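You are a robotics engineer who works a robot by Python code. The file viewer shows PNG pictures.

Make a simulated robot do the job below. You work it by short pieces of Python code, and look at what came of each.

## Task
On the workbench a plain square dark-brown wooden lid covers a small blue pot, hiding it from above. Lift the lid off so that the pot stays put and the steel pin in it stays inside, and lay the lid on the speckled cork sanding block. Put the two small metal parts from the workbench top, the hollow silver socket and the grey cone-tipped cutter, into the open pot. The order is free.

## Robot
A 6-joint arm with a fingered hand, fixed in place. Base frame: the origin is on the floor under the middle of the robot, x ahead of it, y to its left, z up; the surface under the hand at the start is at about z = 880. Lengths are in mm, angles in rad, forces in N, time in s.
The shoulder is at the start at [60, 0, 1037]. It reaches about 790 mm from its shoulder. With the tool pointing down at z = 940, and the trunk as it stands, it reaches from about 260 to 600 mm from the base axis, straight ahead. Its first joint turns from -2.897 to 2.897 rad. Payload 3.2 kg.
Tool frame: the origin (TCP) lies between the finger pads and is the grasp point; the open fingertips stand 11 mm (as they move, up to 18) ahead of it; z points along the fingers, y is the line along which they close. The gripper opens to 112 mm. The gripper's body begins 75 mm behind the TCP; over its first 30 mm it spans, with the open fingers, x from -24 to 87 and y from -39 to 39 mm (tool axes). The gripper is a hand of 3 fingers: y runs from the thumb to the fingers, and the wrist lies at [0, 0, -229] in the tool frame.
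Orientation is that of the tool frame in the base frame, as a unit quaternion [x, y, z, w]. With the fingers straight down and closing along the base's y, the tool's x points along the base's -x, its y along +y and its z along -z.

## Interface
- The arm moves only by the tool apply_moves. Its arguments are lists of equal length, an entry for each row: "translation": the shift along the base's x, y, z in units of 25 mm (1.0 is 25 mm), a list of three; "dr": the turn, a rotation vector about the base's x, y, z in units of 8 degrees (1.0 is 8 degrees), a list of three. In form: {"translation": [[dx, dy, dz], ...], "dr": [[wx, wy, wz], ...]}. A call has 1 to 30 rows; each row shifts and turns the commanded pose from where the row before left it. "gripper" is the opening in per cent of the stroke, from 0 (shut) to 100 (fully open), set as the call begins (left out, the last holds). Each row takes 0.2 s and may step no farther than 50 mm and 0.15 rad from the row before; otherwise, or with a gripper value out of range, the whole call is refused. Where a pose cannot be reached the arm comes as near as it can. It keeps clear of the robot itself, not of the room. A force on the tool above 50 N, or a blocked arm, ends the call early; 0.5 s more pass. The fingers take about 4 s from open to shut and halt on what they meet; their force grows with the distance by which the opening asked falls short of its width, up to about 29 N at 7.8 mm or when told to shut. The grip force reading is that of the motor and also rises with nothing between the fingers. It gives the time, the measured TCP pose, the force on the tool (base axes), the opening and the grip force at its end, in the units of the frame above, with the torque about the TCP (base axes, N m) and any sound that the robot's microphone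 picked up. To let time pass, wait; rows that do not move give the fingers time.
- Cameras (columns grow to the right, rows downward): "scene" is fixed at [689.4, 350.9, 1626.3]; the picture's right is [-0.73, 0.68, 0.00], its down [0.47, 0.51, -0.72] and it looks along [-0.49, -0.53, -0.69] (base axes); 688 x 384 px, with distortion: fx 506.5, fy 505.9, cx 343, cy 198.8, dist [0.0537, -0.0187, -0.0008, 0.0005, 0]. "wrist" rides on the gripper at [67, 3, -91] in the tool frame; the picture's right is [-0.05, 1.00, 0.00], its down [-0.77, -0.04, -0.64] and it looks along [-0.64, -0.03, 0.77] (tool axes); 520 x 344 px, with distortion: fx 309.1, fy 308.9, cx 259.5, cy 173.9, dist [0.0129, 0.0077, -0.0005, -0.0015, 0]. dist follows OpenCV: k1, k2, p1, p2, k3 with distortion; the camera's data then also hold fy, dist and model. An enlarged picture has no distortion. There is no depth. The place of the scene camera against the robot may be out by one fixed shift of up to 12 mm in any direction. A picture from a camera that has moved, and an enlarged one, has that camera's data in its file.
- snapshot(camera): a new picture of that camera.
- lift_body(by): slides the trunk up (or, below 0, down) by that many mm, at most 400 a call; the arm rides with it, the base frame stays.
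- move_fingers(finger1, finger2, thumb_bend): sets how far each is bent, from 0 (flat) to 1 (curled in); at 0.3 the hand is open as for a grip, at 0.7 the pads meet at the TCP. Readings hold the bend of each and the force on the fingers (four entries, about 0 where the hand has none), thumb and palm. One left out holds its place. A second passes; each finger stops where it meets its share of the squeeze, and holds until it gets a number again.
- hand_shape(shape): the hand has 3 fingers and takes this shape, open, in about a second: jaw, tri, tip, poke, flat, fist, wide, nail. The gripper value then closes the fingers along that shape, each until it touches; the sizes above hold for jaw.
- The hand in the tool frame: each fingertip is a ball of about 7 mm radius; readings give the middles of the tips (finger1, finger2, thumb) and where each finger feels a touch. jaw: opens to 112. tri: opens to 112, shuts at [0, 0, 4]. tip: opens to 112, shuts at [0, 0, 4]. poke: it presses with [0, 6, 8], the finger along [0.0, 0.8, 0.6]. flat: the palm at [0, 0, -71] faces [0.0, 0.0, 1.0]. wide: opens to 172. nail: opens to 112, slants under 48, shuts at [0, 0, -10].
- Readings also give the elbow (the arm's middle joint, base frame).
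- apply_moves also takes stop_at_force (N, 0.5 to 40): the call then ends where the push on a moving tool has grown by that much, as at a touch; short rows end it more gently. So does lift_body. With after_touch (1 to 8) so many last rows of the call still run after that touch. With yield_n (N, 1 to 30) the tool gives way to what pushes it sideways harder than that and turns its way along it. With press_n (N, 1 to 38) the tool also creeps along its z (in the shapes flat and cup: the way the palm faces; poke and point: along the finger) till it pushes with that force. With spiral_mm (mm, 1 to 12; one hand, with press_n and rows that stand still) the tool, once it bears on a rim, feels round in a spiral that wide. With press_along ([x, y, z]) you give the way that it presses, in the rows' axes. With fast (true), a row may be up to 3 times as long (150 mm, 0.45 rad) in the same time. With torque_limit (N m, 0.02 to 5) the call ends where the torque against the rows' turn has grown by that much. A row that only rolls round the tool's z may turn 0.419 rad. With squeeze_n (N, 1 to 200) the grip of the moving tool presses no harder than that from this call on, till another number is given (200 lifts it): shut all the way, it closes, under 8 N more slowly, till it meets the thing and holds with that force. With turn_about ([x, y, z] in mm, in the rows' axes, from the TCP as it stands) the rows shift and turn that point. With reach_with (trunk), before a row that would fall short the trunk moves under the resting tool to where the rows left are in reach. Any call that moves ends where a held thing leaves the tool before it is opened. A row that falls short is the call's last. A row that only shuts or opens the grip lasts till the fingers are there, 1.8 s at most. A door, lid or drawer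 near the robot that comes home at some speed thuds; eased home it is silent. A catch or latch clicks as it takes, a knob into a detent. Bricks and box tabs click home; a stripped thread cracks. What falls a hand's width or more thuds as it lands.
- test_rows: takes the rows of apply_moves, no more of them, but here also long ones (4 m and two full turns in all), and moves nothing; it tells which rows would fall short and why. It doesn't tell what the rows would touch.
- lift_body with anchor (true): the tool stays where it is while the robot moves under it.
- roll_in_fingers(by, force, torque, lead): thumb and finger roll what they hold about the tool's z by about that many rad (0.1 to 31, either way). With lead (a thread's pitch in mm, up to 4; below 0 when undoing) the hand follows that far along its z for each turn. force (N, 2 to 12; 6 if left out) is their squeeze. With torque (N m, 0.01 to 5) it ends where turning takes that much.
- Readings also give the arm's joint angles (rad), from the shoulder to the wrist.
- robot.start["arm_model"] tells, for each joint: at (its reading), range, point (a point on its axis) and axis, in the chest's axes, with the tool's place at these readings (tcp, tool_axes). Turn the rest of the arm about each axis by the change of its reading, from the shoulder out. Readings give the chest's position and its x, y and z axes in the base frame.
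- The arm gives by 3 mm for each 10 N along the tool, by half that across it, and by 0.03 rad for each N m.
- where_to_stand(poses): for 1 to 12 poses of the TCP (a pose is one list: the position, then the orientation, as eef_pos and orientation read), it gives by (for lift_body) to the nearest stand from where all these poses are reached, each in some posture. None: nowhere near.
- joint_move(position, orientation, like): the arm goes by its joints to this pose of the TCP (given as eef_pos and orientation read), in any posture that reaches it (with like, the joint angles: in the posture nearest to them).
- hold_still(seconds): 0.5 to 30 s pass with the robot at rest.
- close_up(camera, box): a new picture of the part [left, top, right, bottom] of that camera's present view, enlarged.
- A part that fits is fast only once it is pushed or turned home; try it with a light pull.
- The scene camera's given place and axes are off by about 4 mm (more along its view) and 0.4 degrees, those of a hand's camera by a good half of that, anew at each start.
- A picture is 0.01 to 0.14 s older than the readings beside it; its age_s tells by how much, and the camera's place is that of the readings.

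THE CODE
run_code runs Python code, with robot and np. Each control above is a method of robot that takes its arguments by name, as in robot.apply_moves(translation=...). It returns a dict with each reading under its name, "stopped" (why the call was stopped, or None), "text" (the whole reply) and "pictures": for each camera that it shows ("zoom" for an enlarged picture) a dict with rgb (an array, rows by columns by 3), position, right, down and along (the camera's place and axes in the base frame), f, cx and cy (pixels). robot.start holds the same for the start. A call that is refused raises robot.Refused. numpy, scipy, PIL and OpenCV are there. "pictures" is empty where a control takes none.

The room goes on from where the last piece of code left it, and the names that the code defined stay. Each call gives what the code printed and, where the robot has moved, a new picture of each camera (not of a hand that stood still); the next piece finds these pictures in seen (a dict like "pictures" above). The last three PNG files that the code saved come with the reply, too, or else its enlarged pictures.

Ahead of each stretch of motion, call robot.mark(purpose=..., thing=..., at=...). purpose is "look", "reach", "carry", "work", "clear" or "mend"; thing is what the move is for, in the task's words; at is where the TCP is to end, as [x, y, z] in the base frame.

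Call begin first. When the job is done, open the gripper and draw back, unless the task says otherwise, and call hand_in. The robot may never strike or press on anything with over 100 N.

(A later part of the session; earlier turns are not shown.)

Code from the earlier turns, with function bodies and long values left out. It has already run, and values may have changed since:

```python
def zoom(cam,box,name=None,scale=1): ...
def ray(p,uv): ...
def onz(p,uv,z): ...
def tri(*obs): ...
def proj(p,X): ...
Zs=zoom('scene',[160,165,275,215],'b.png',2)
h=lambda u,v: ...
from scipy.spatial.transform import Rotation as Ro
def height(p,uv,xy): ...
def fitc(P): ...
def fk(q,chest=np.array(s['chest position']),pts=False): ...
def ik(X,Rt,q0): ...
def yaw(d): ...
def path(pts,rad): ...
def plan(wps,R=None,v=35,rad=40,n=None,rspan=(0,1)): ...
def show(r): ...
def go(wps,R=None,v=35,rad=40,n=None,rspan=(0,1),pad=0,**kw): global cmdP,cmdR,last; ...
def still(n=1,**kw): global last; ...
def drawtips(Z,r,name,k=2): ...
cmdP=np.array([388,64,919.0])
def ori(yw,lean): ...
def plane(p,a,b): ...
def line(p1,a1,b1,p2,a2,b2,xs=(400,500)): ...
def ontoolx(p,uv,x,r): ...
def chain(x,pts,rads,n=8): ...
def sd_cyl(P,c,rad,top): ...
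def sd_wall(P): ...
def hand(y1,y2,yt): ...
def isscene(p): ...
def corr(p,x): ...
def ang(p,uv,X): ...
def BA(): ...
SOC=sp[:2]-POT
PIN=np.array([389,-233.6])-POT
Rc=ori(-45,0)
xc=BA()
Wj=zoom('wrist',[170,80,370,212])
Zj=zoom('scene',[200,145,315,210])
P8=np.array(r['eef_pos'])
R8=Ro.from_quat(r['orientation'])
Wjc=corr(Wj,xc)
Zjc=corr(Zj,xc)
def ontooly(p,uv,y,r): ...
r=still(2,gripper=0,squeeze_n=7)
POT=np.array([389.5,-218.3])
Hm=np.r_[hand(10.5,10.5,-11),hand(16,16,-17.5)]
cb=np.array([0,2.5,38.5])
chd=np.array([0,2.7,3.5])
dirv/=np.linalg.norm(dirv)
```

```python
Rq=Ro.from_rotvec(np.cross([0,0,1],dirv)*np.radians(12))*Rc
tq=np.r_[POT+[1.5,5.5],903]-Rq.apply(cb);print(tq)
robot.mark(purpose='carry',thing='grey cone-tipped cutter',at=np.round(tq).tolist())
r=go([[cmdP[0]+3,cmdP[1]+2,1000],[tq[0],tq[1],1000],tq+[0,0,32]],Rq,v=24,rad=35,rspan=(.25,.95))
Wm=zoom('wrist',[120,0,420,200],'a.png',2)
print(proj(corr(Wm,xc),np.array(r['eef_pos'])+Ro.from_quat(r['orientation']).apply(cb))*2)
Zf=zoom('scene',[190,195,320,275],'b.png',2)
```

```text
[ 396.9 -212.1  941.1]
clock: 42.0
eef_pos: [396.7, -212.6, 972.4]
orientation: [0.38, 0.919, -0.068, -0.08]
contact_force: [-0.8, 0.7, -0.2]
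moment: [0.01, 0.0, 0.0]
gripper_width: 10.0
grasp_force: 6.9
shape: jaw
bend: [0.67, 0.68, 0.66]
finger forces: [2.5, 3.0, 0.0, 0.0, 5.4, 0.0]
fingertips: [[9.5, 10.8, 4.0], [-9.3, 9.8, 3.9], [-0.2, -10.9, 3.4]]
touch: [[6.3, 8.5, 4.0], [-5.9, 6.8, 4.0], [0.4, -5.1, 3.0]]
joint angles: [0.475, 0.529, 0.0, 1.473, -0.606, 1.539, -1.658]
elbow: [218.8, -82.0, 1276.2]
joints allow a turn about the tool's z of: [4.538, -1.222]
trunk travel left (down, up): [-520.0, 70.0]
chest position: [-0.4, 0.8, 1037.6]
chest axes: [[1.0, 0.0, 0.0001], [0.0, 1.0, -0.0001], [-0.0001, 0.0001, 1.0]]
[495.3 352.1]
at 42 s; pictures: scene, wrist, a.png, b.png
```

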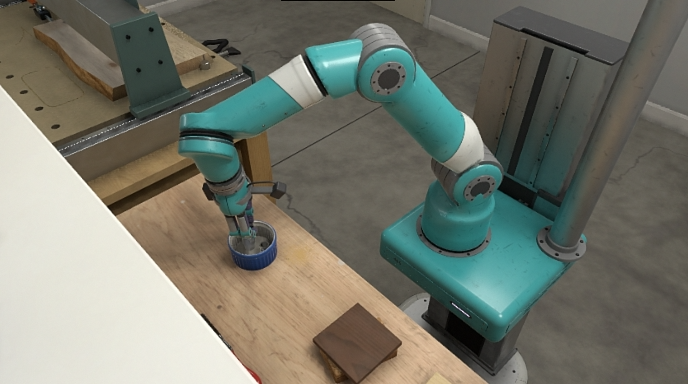

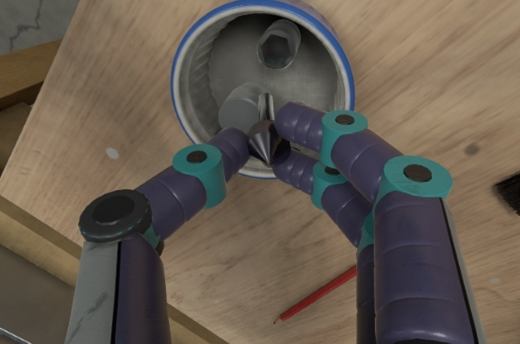

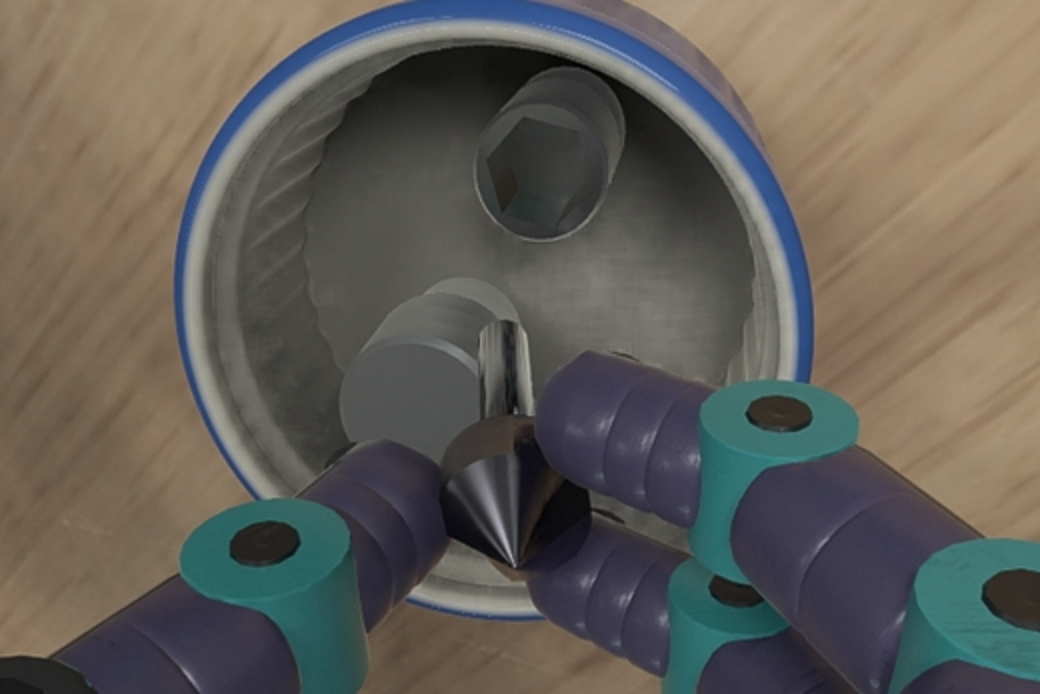

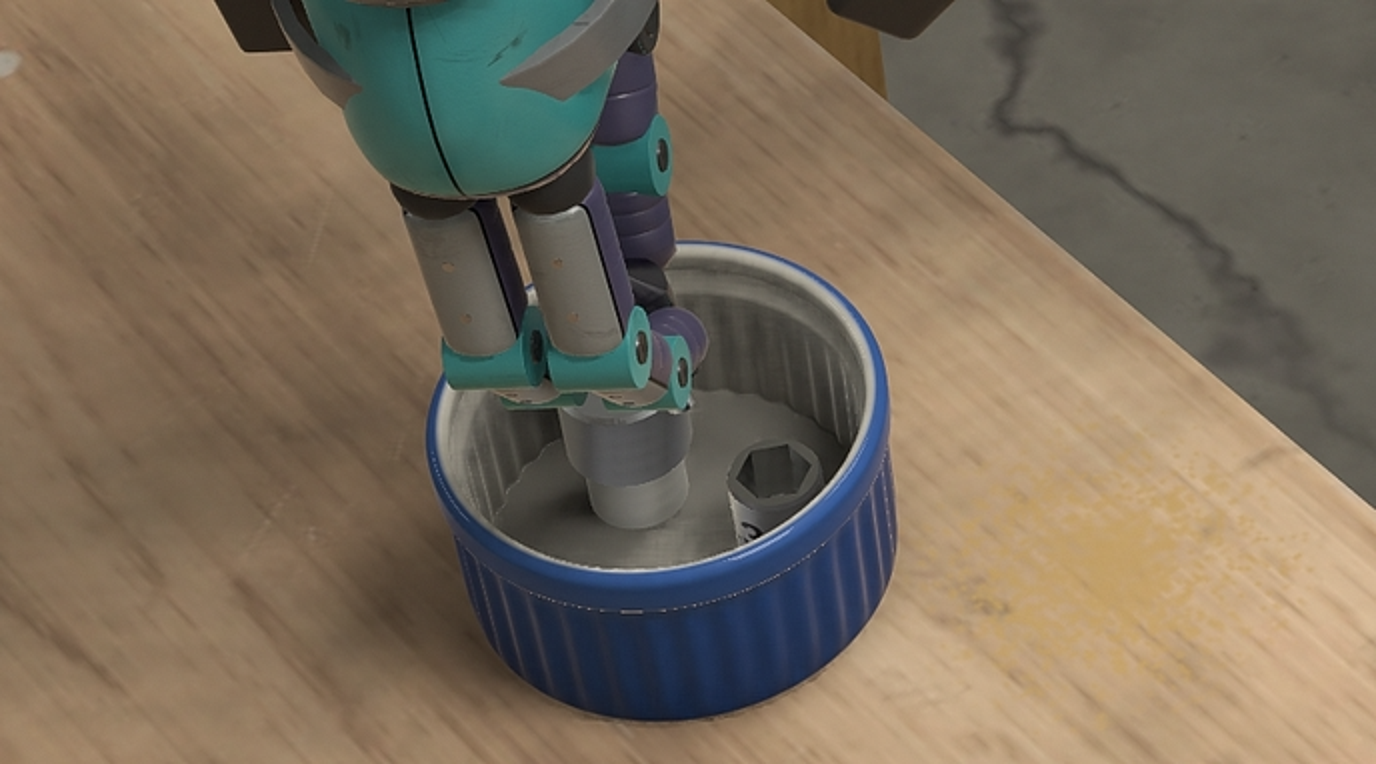

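```python
Wmc=corr(Wm,xc)
pp=onz(Wmc,h(415,410),922.5);ss=onz(Wmc,h(541,171),915);print(pp[:2]-POT,ss[:2]-POT)
assert np.linalg.norm(pp[:2]-POT-PIN)<3.5
r=go([tq+[0,.5,0]],n=7,stop_at_force=2)
if not r['stopped']:
    robot.mark(purpose='clear',thing='grey cone-tipped cutter',at=np.round(tq).tolist())
    r=still(1,gripper=19)
Wm=zoom('wrist',[120,0,420,230],'a.png',2)
Zf=zoom('scene',[190,195,320,275],'b.png',2)
```

```text
[  0.6 -15.6] [-9.4 20.7]
clock: 43.9
eef_pos: [395.2, -209.9, 939.9]
orientation: [0.381, 0.919, -0.067, -0.08]
contact_force: [0.3, -1.3, -0.5]
moment: [0.03, 0.0, 0.01]
gripper_width: 10.0
grasp_force: 7.5
shape: jaw
bend: [0.67, 0.68, 0.66]
finger forces: [2.5, 3.0, 0.1, 0.0, 5.4, 0.0]
fingertips: [[9.5, 10.8, 4.0], [-9.3, 9.8, 3.9], [-0.2, -10.9, 3.4]]
touch: [[6.0, 8.2, 3.6], [-5.8, 6.9, 3.4], [0.4, -5.7, 2.8]]
joint angles: [0.475, 0.567, 0.0, 1.539, -0.56, 1.407, -1.59]
elbow: [226.9, -86.8, 1268.4]
joints allow a turn about the tool's z of: [4.538, -1.396]
trunk travel left (down, up): [-520.0, 70.0]
chest position: [-0.4, 0.8, 1037.6]
chest axes: [[1.0, 0.0, 0.0001], [0.0, 1.0, 0.0], [-0.0001, 0.0, 1.0]]
clock: 45.2
eef_pos: [395.1, -209.9, 940.1]
orientation: [0.381, 0.919, -0.067, -0.08]
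contact_force: [0.7, -0.4, -0.2]
mean force: [0.15, -0.09, -0.35]
moment: [0.03, -0.01, -0.02]
gripper_width: 20.5
grasp_force: 0.3
shape: jaw
bend: [0.63, 0.63, 0.62]
finger forces: [0.1, 0.0, 0.0, 0.0, 0.0, 0.0]
fingertips: [[10.2, 17.0, 3.8], [-10.1, 16.9, 4.3], [-0.3, -18.3, 2.4]]
joint angles: [0.475, 0.565, 0.0, 1.539, -0.56, 1.408, -1.59]
elbow: [226.9, -86.8, 1268.4]
joints allow a turn about the tool's z of: [4.538, -1.396]
trunk travel left (down, up): [-520.0, 70.0]
chest position: [-0.3, 0.8, 1037.6]
chest axes: [[1.0, 0.0, 0.0], [0.0, 1.0, 0.0], [0.0, 0.0, 1.0]]
at 45 s; pictures: scene, wrist, a.png, b.png
```

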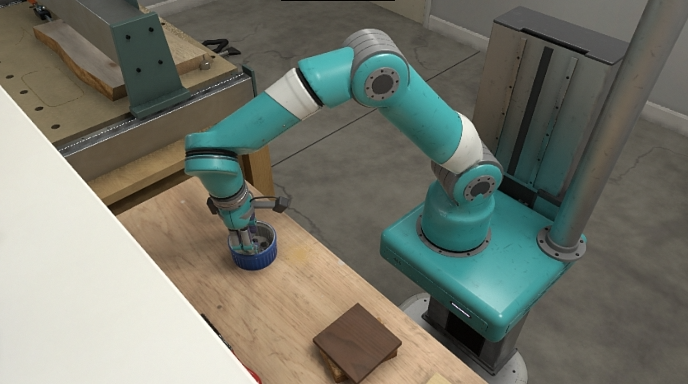

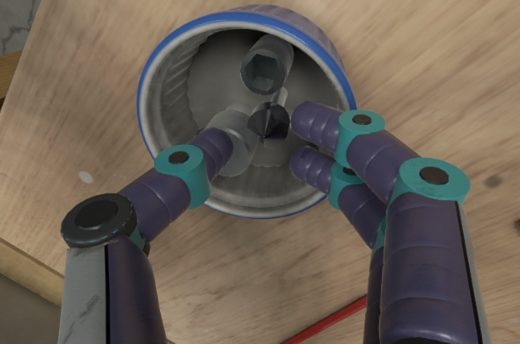

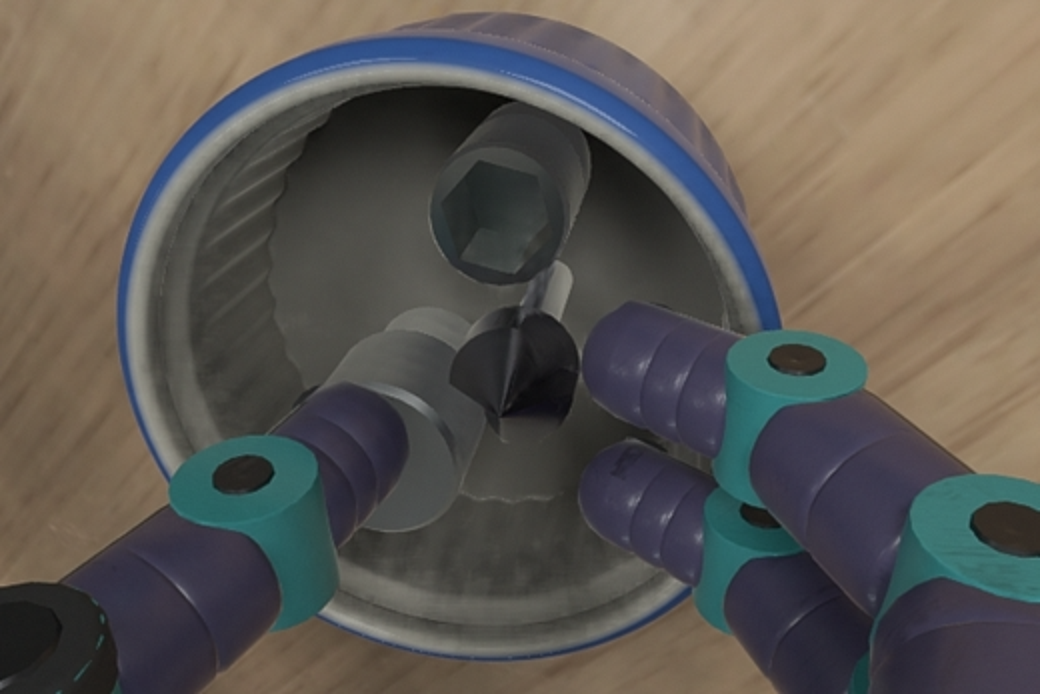

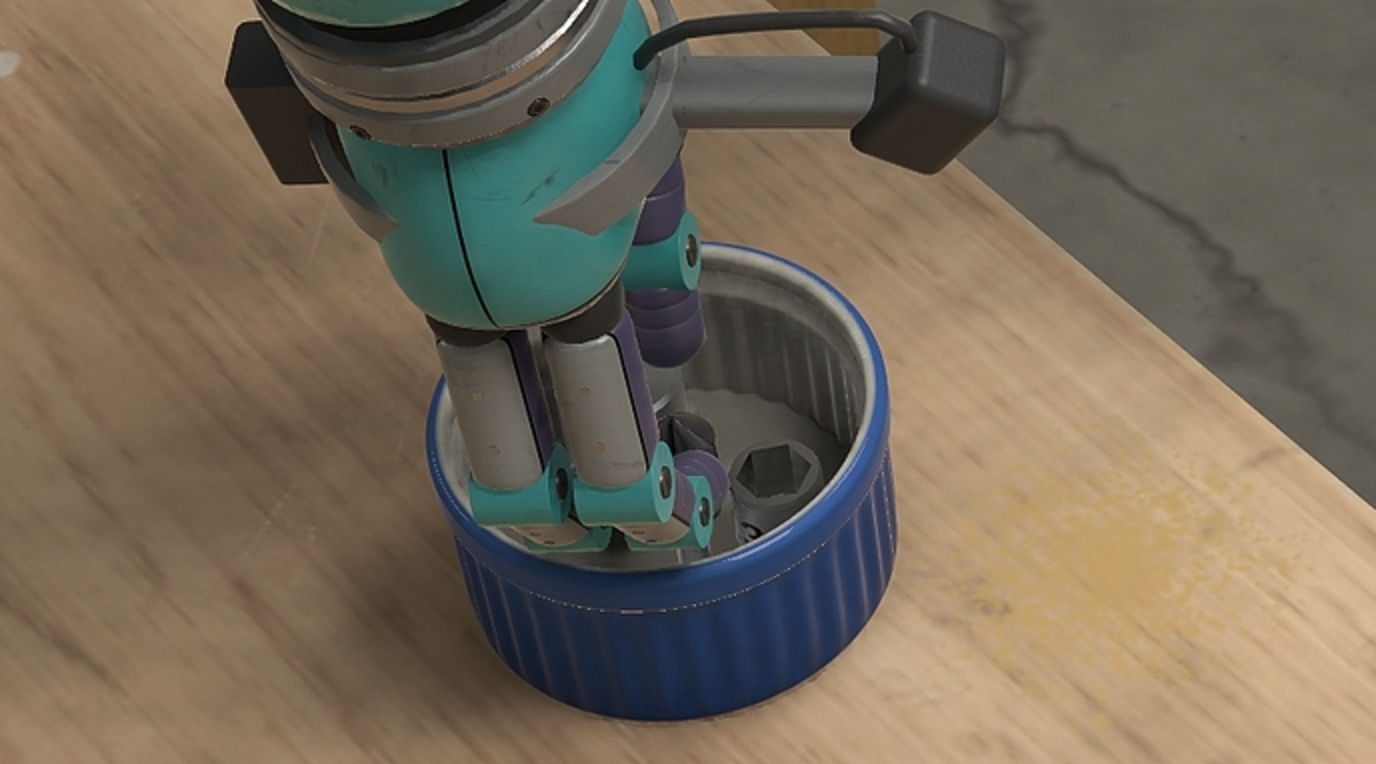

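```python
robot.mark(purpose='clear',thing='blue pot',at=[370,-200,1080])
r=go([cmdP+[0,0,45]],n=4)
Wm=zoom('wrist',[120,0,420,200],'a.png',2)
Zf=zoom('scene',[190,195,320,275],'b.png',2)
```

```text
clock: 46.4
eef_pos: [396.9, -210.3, 986.1]
orientation: [0.381, 0.919, -0.067, -0.079]
contact_force: [0.2, 0.9, 0.6]
moment: [0.01, -0.04, 0.03]
gripper_width: 20.9
grasp_force: 0.1
shape: jaw
bend: [0.63, 0.62, 0.62]
finger forces: [0.0, 0.1, 0.1, 0.0, 0.0, 0.0]
fingertips: [[10.2, 17.0, 3.8], [-10.1, 16.9, 4.3], [-0.3, -18.3, 2.4]]
joint angles: [0.475, 0.515, 0.0, 1.445, -0.623, 1.59, -1.684]
elbow: [213.7, -78.3, 1276.1]
joints allow a turn about the tool's z of: [4.538, -1.222]
trunk travel left (down, up): [-520.0, 70.0]
chest position: [-0.4, 0.8, 1037.6]
chest axes: [[1.0, 0.0, 0.0001], [0.0, 1.0, -0.0001], [-0.0001, 0.0001, 1.0]]
at 46 s; pictures: scene, wrist, a.png, b.png
```

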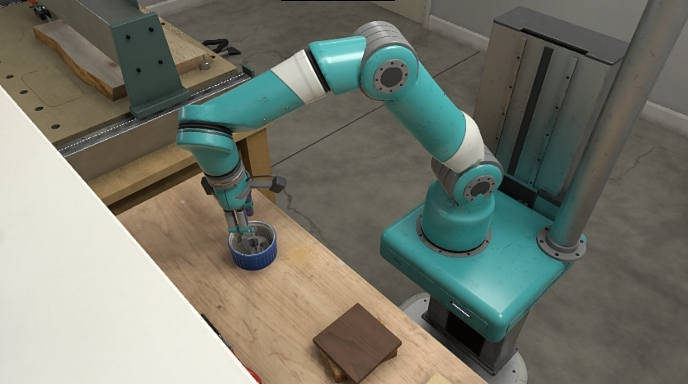

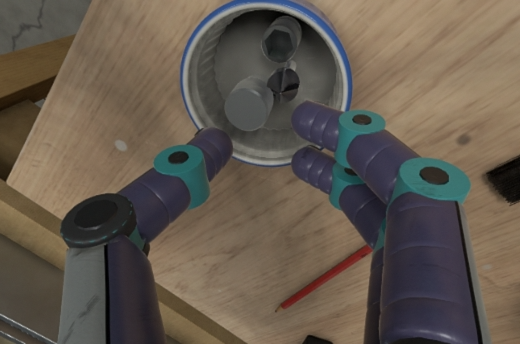

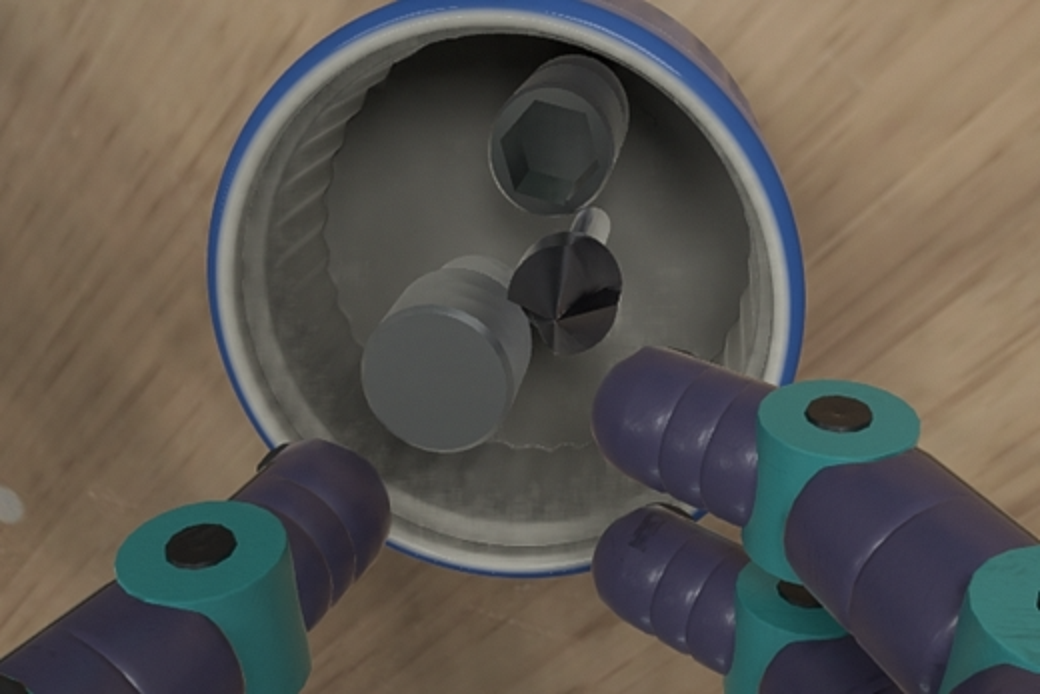

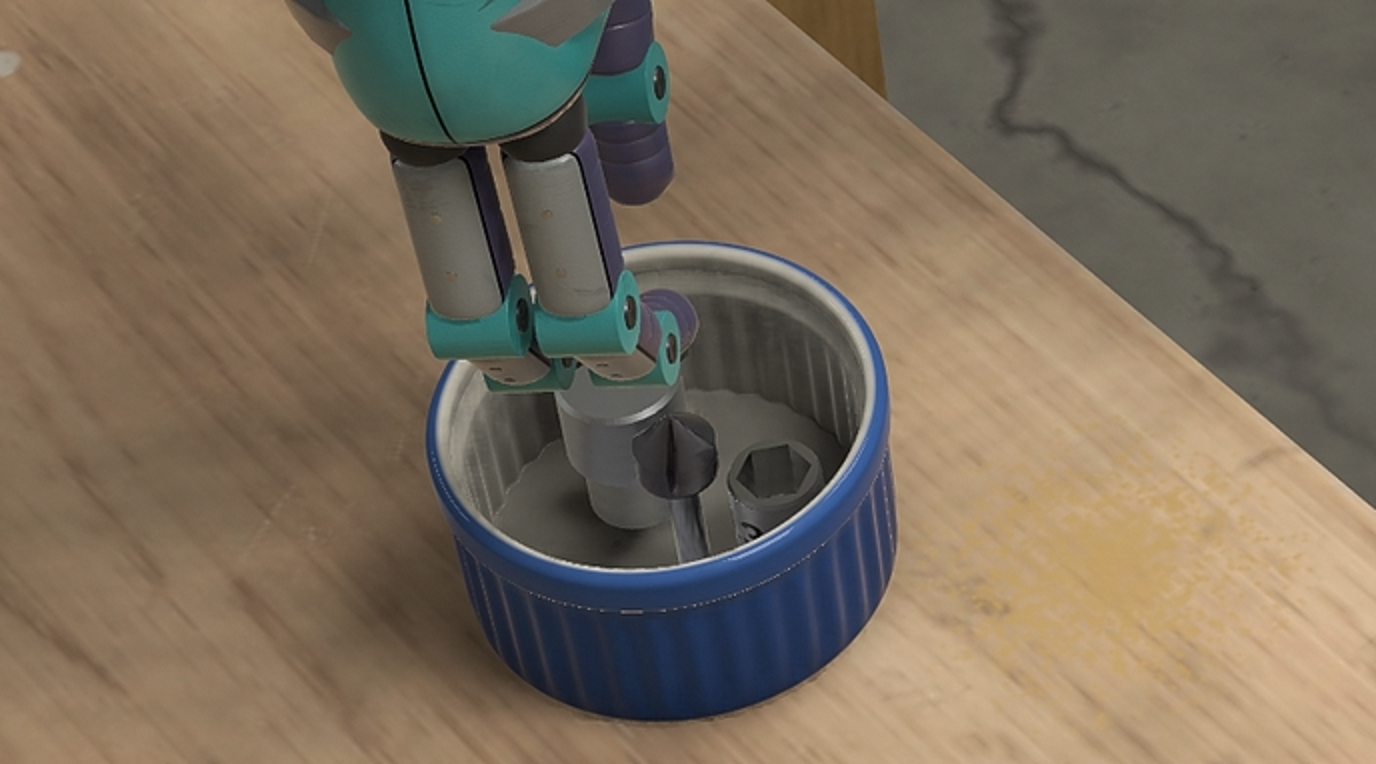

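```python
print(tri((corr(Wm,xc),h(555,319)),(corr(Zf,xc),h(671,415))))
robot.mark(purpose='clear',thing='blue pot',at=[360,-200,1100])
r=go([[360,-200,1100]],Rc,n=12,gripper=100)
Zq=zoom('scene',[200,210,315,275],'a.png',1.5)
Zt=zoom('scene',[280,290,440,384],'b.png',1.5)
```

```text
(array([ 393.7, -206.7,  939. ]), [0.4, 0.4])
clock: 49.3
eef_pos: [360.1, -199.3, 1100.2]
orientation: [0.382, 0.924, -0.001, 0.0]
contact_force: [0.4, -0.5, 0.5]
moment: [-0.01, 0.0, 0.0]
gripper_width: 112.1
grasp_force: 0.0
shape: jaw
bend: [0.3, 0.29, 0.3]
finger forces: [0.1, 0.0, 0.1, 0.0, 0.0, 0.0]
fingertips: [[10.1, 62.8, 3.6], [-9.7, 63.3, 5.7], [-0.1, -63.6, 3.9]]
joint angles: [0.581, 0.218, 0.0, 1.442, -0.56, 1.785, -1.925]
elbow: [141.1, -53.0, 1316.2]
joints allow a turn about the tool's z of: [4.887, -1.047]
trunk travel left (down, up): [-520.0, 70.0]
chest position: [-0.3, 0.8, 1037.6]
chest axes: [[1.0, 0.0, 0.0], [0.0, 1.0, 0.0], [0.0, 0.0, 1.0]]
at 49 s; pictures: scene, wrist, a.png, b.png
```

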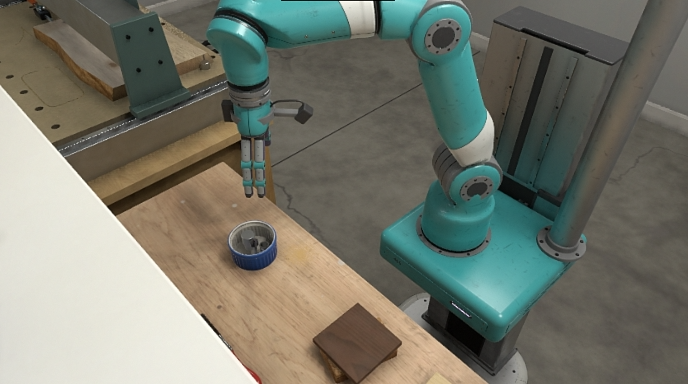

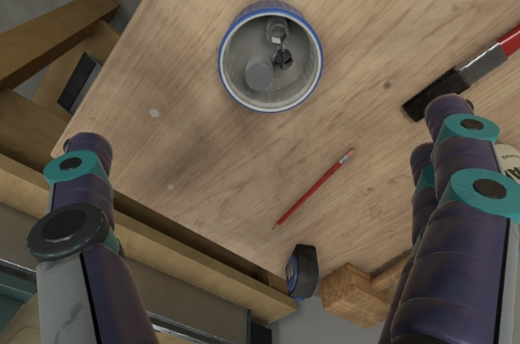

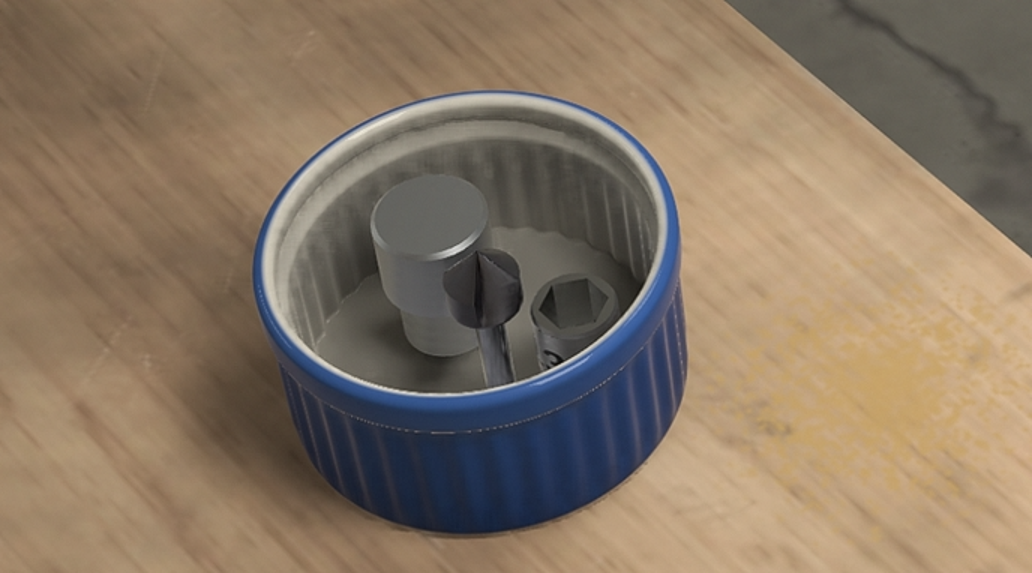

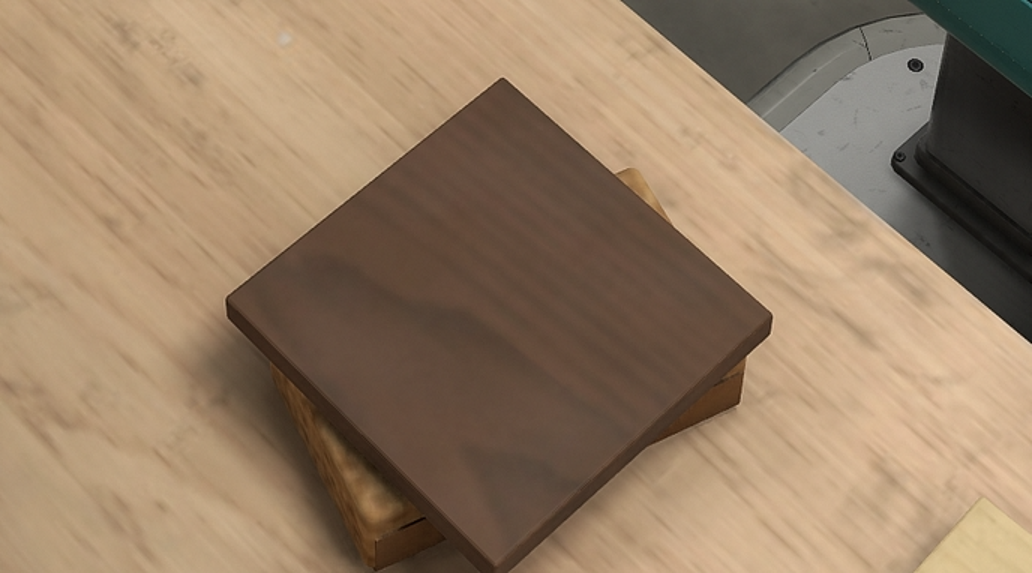

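Request:
hand_in()

```text
Handed in.
```

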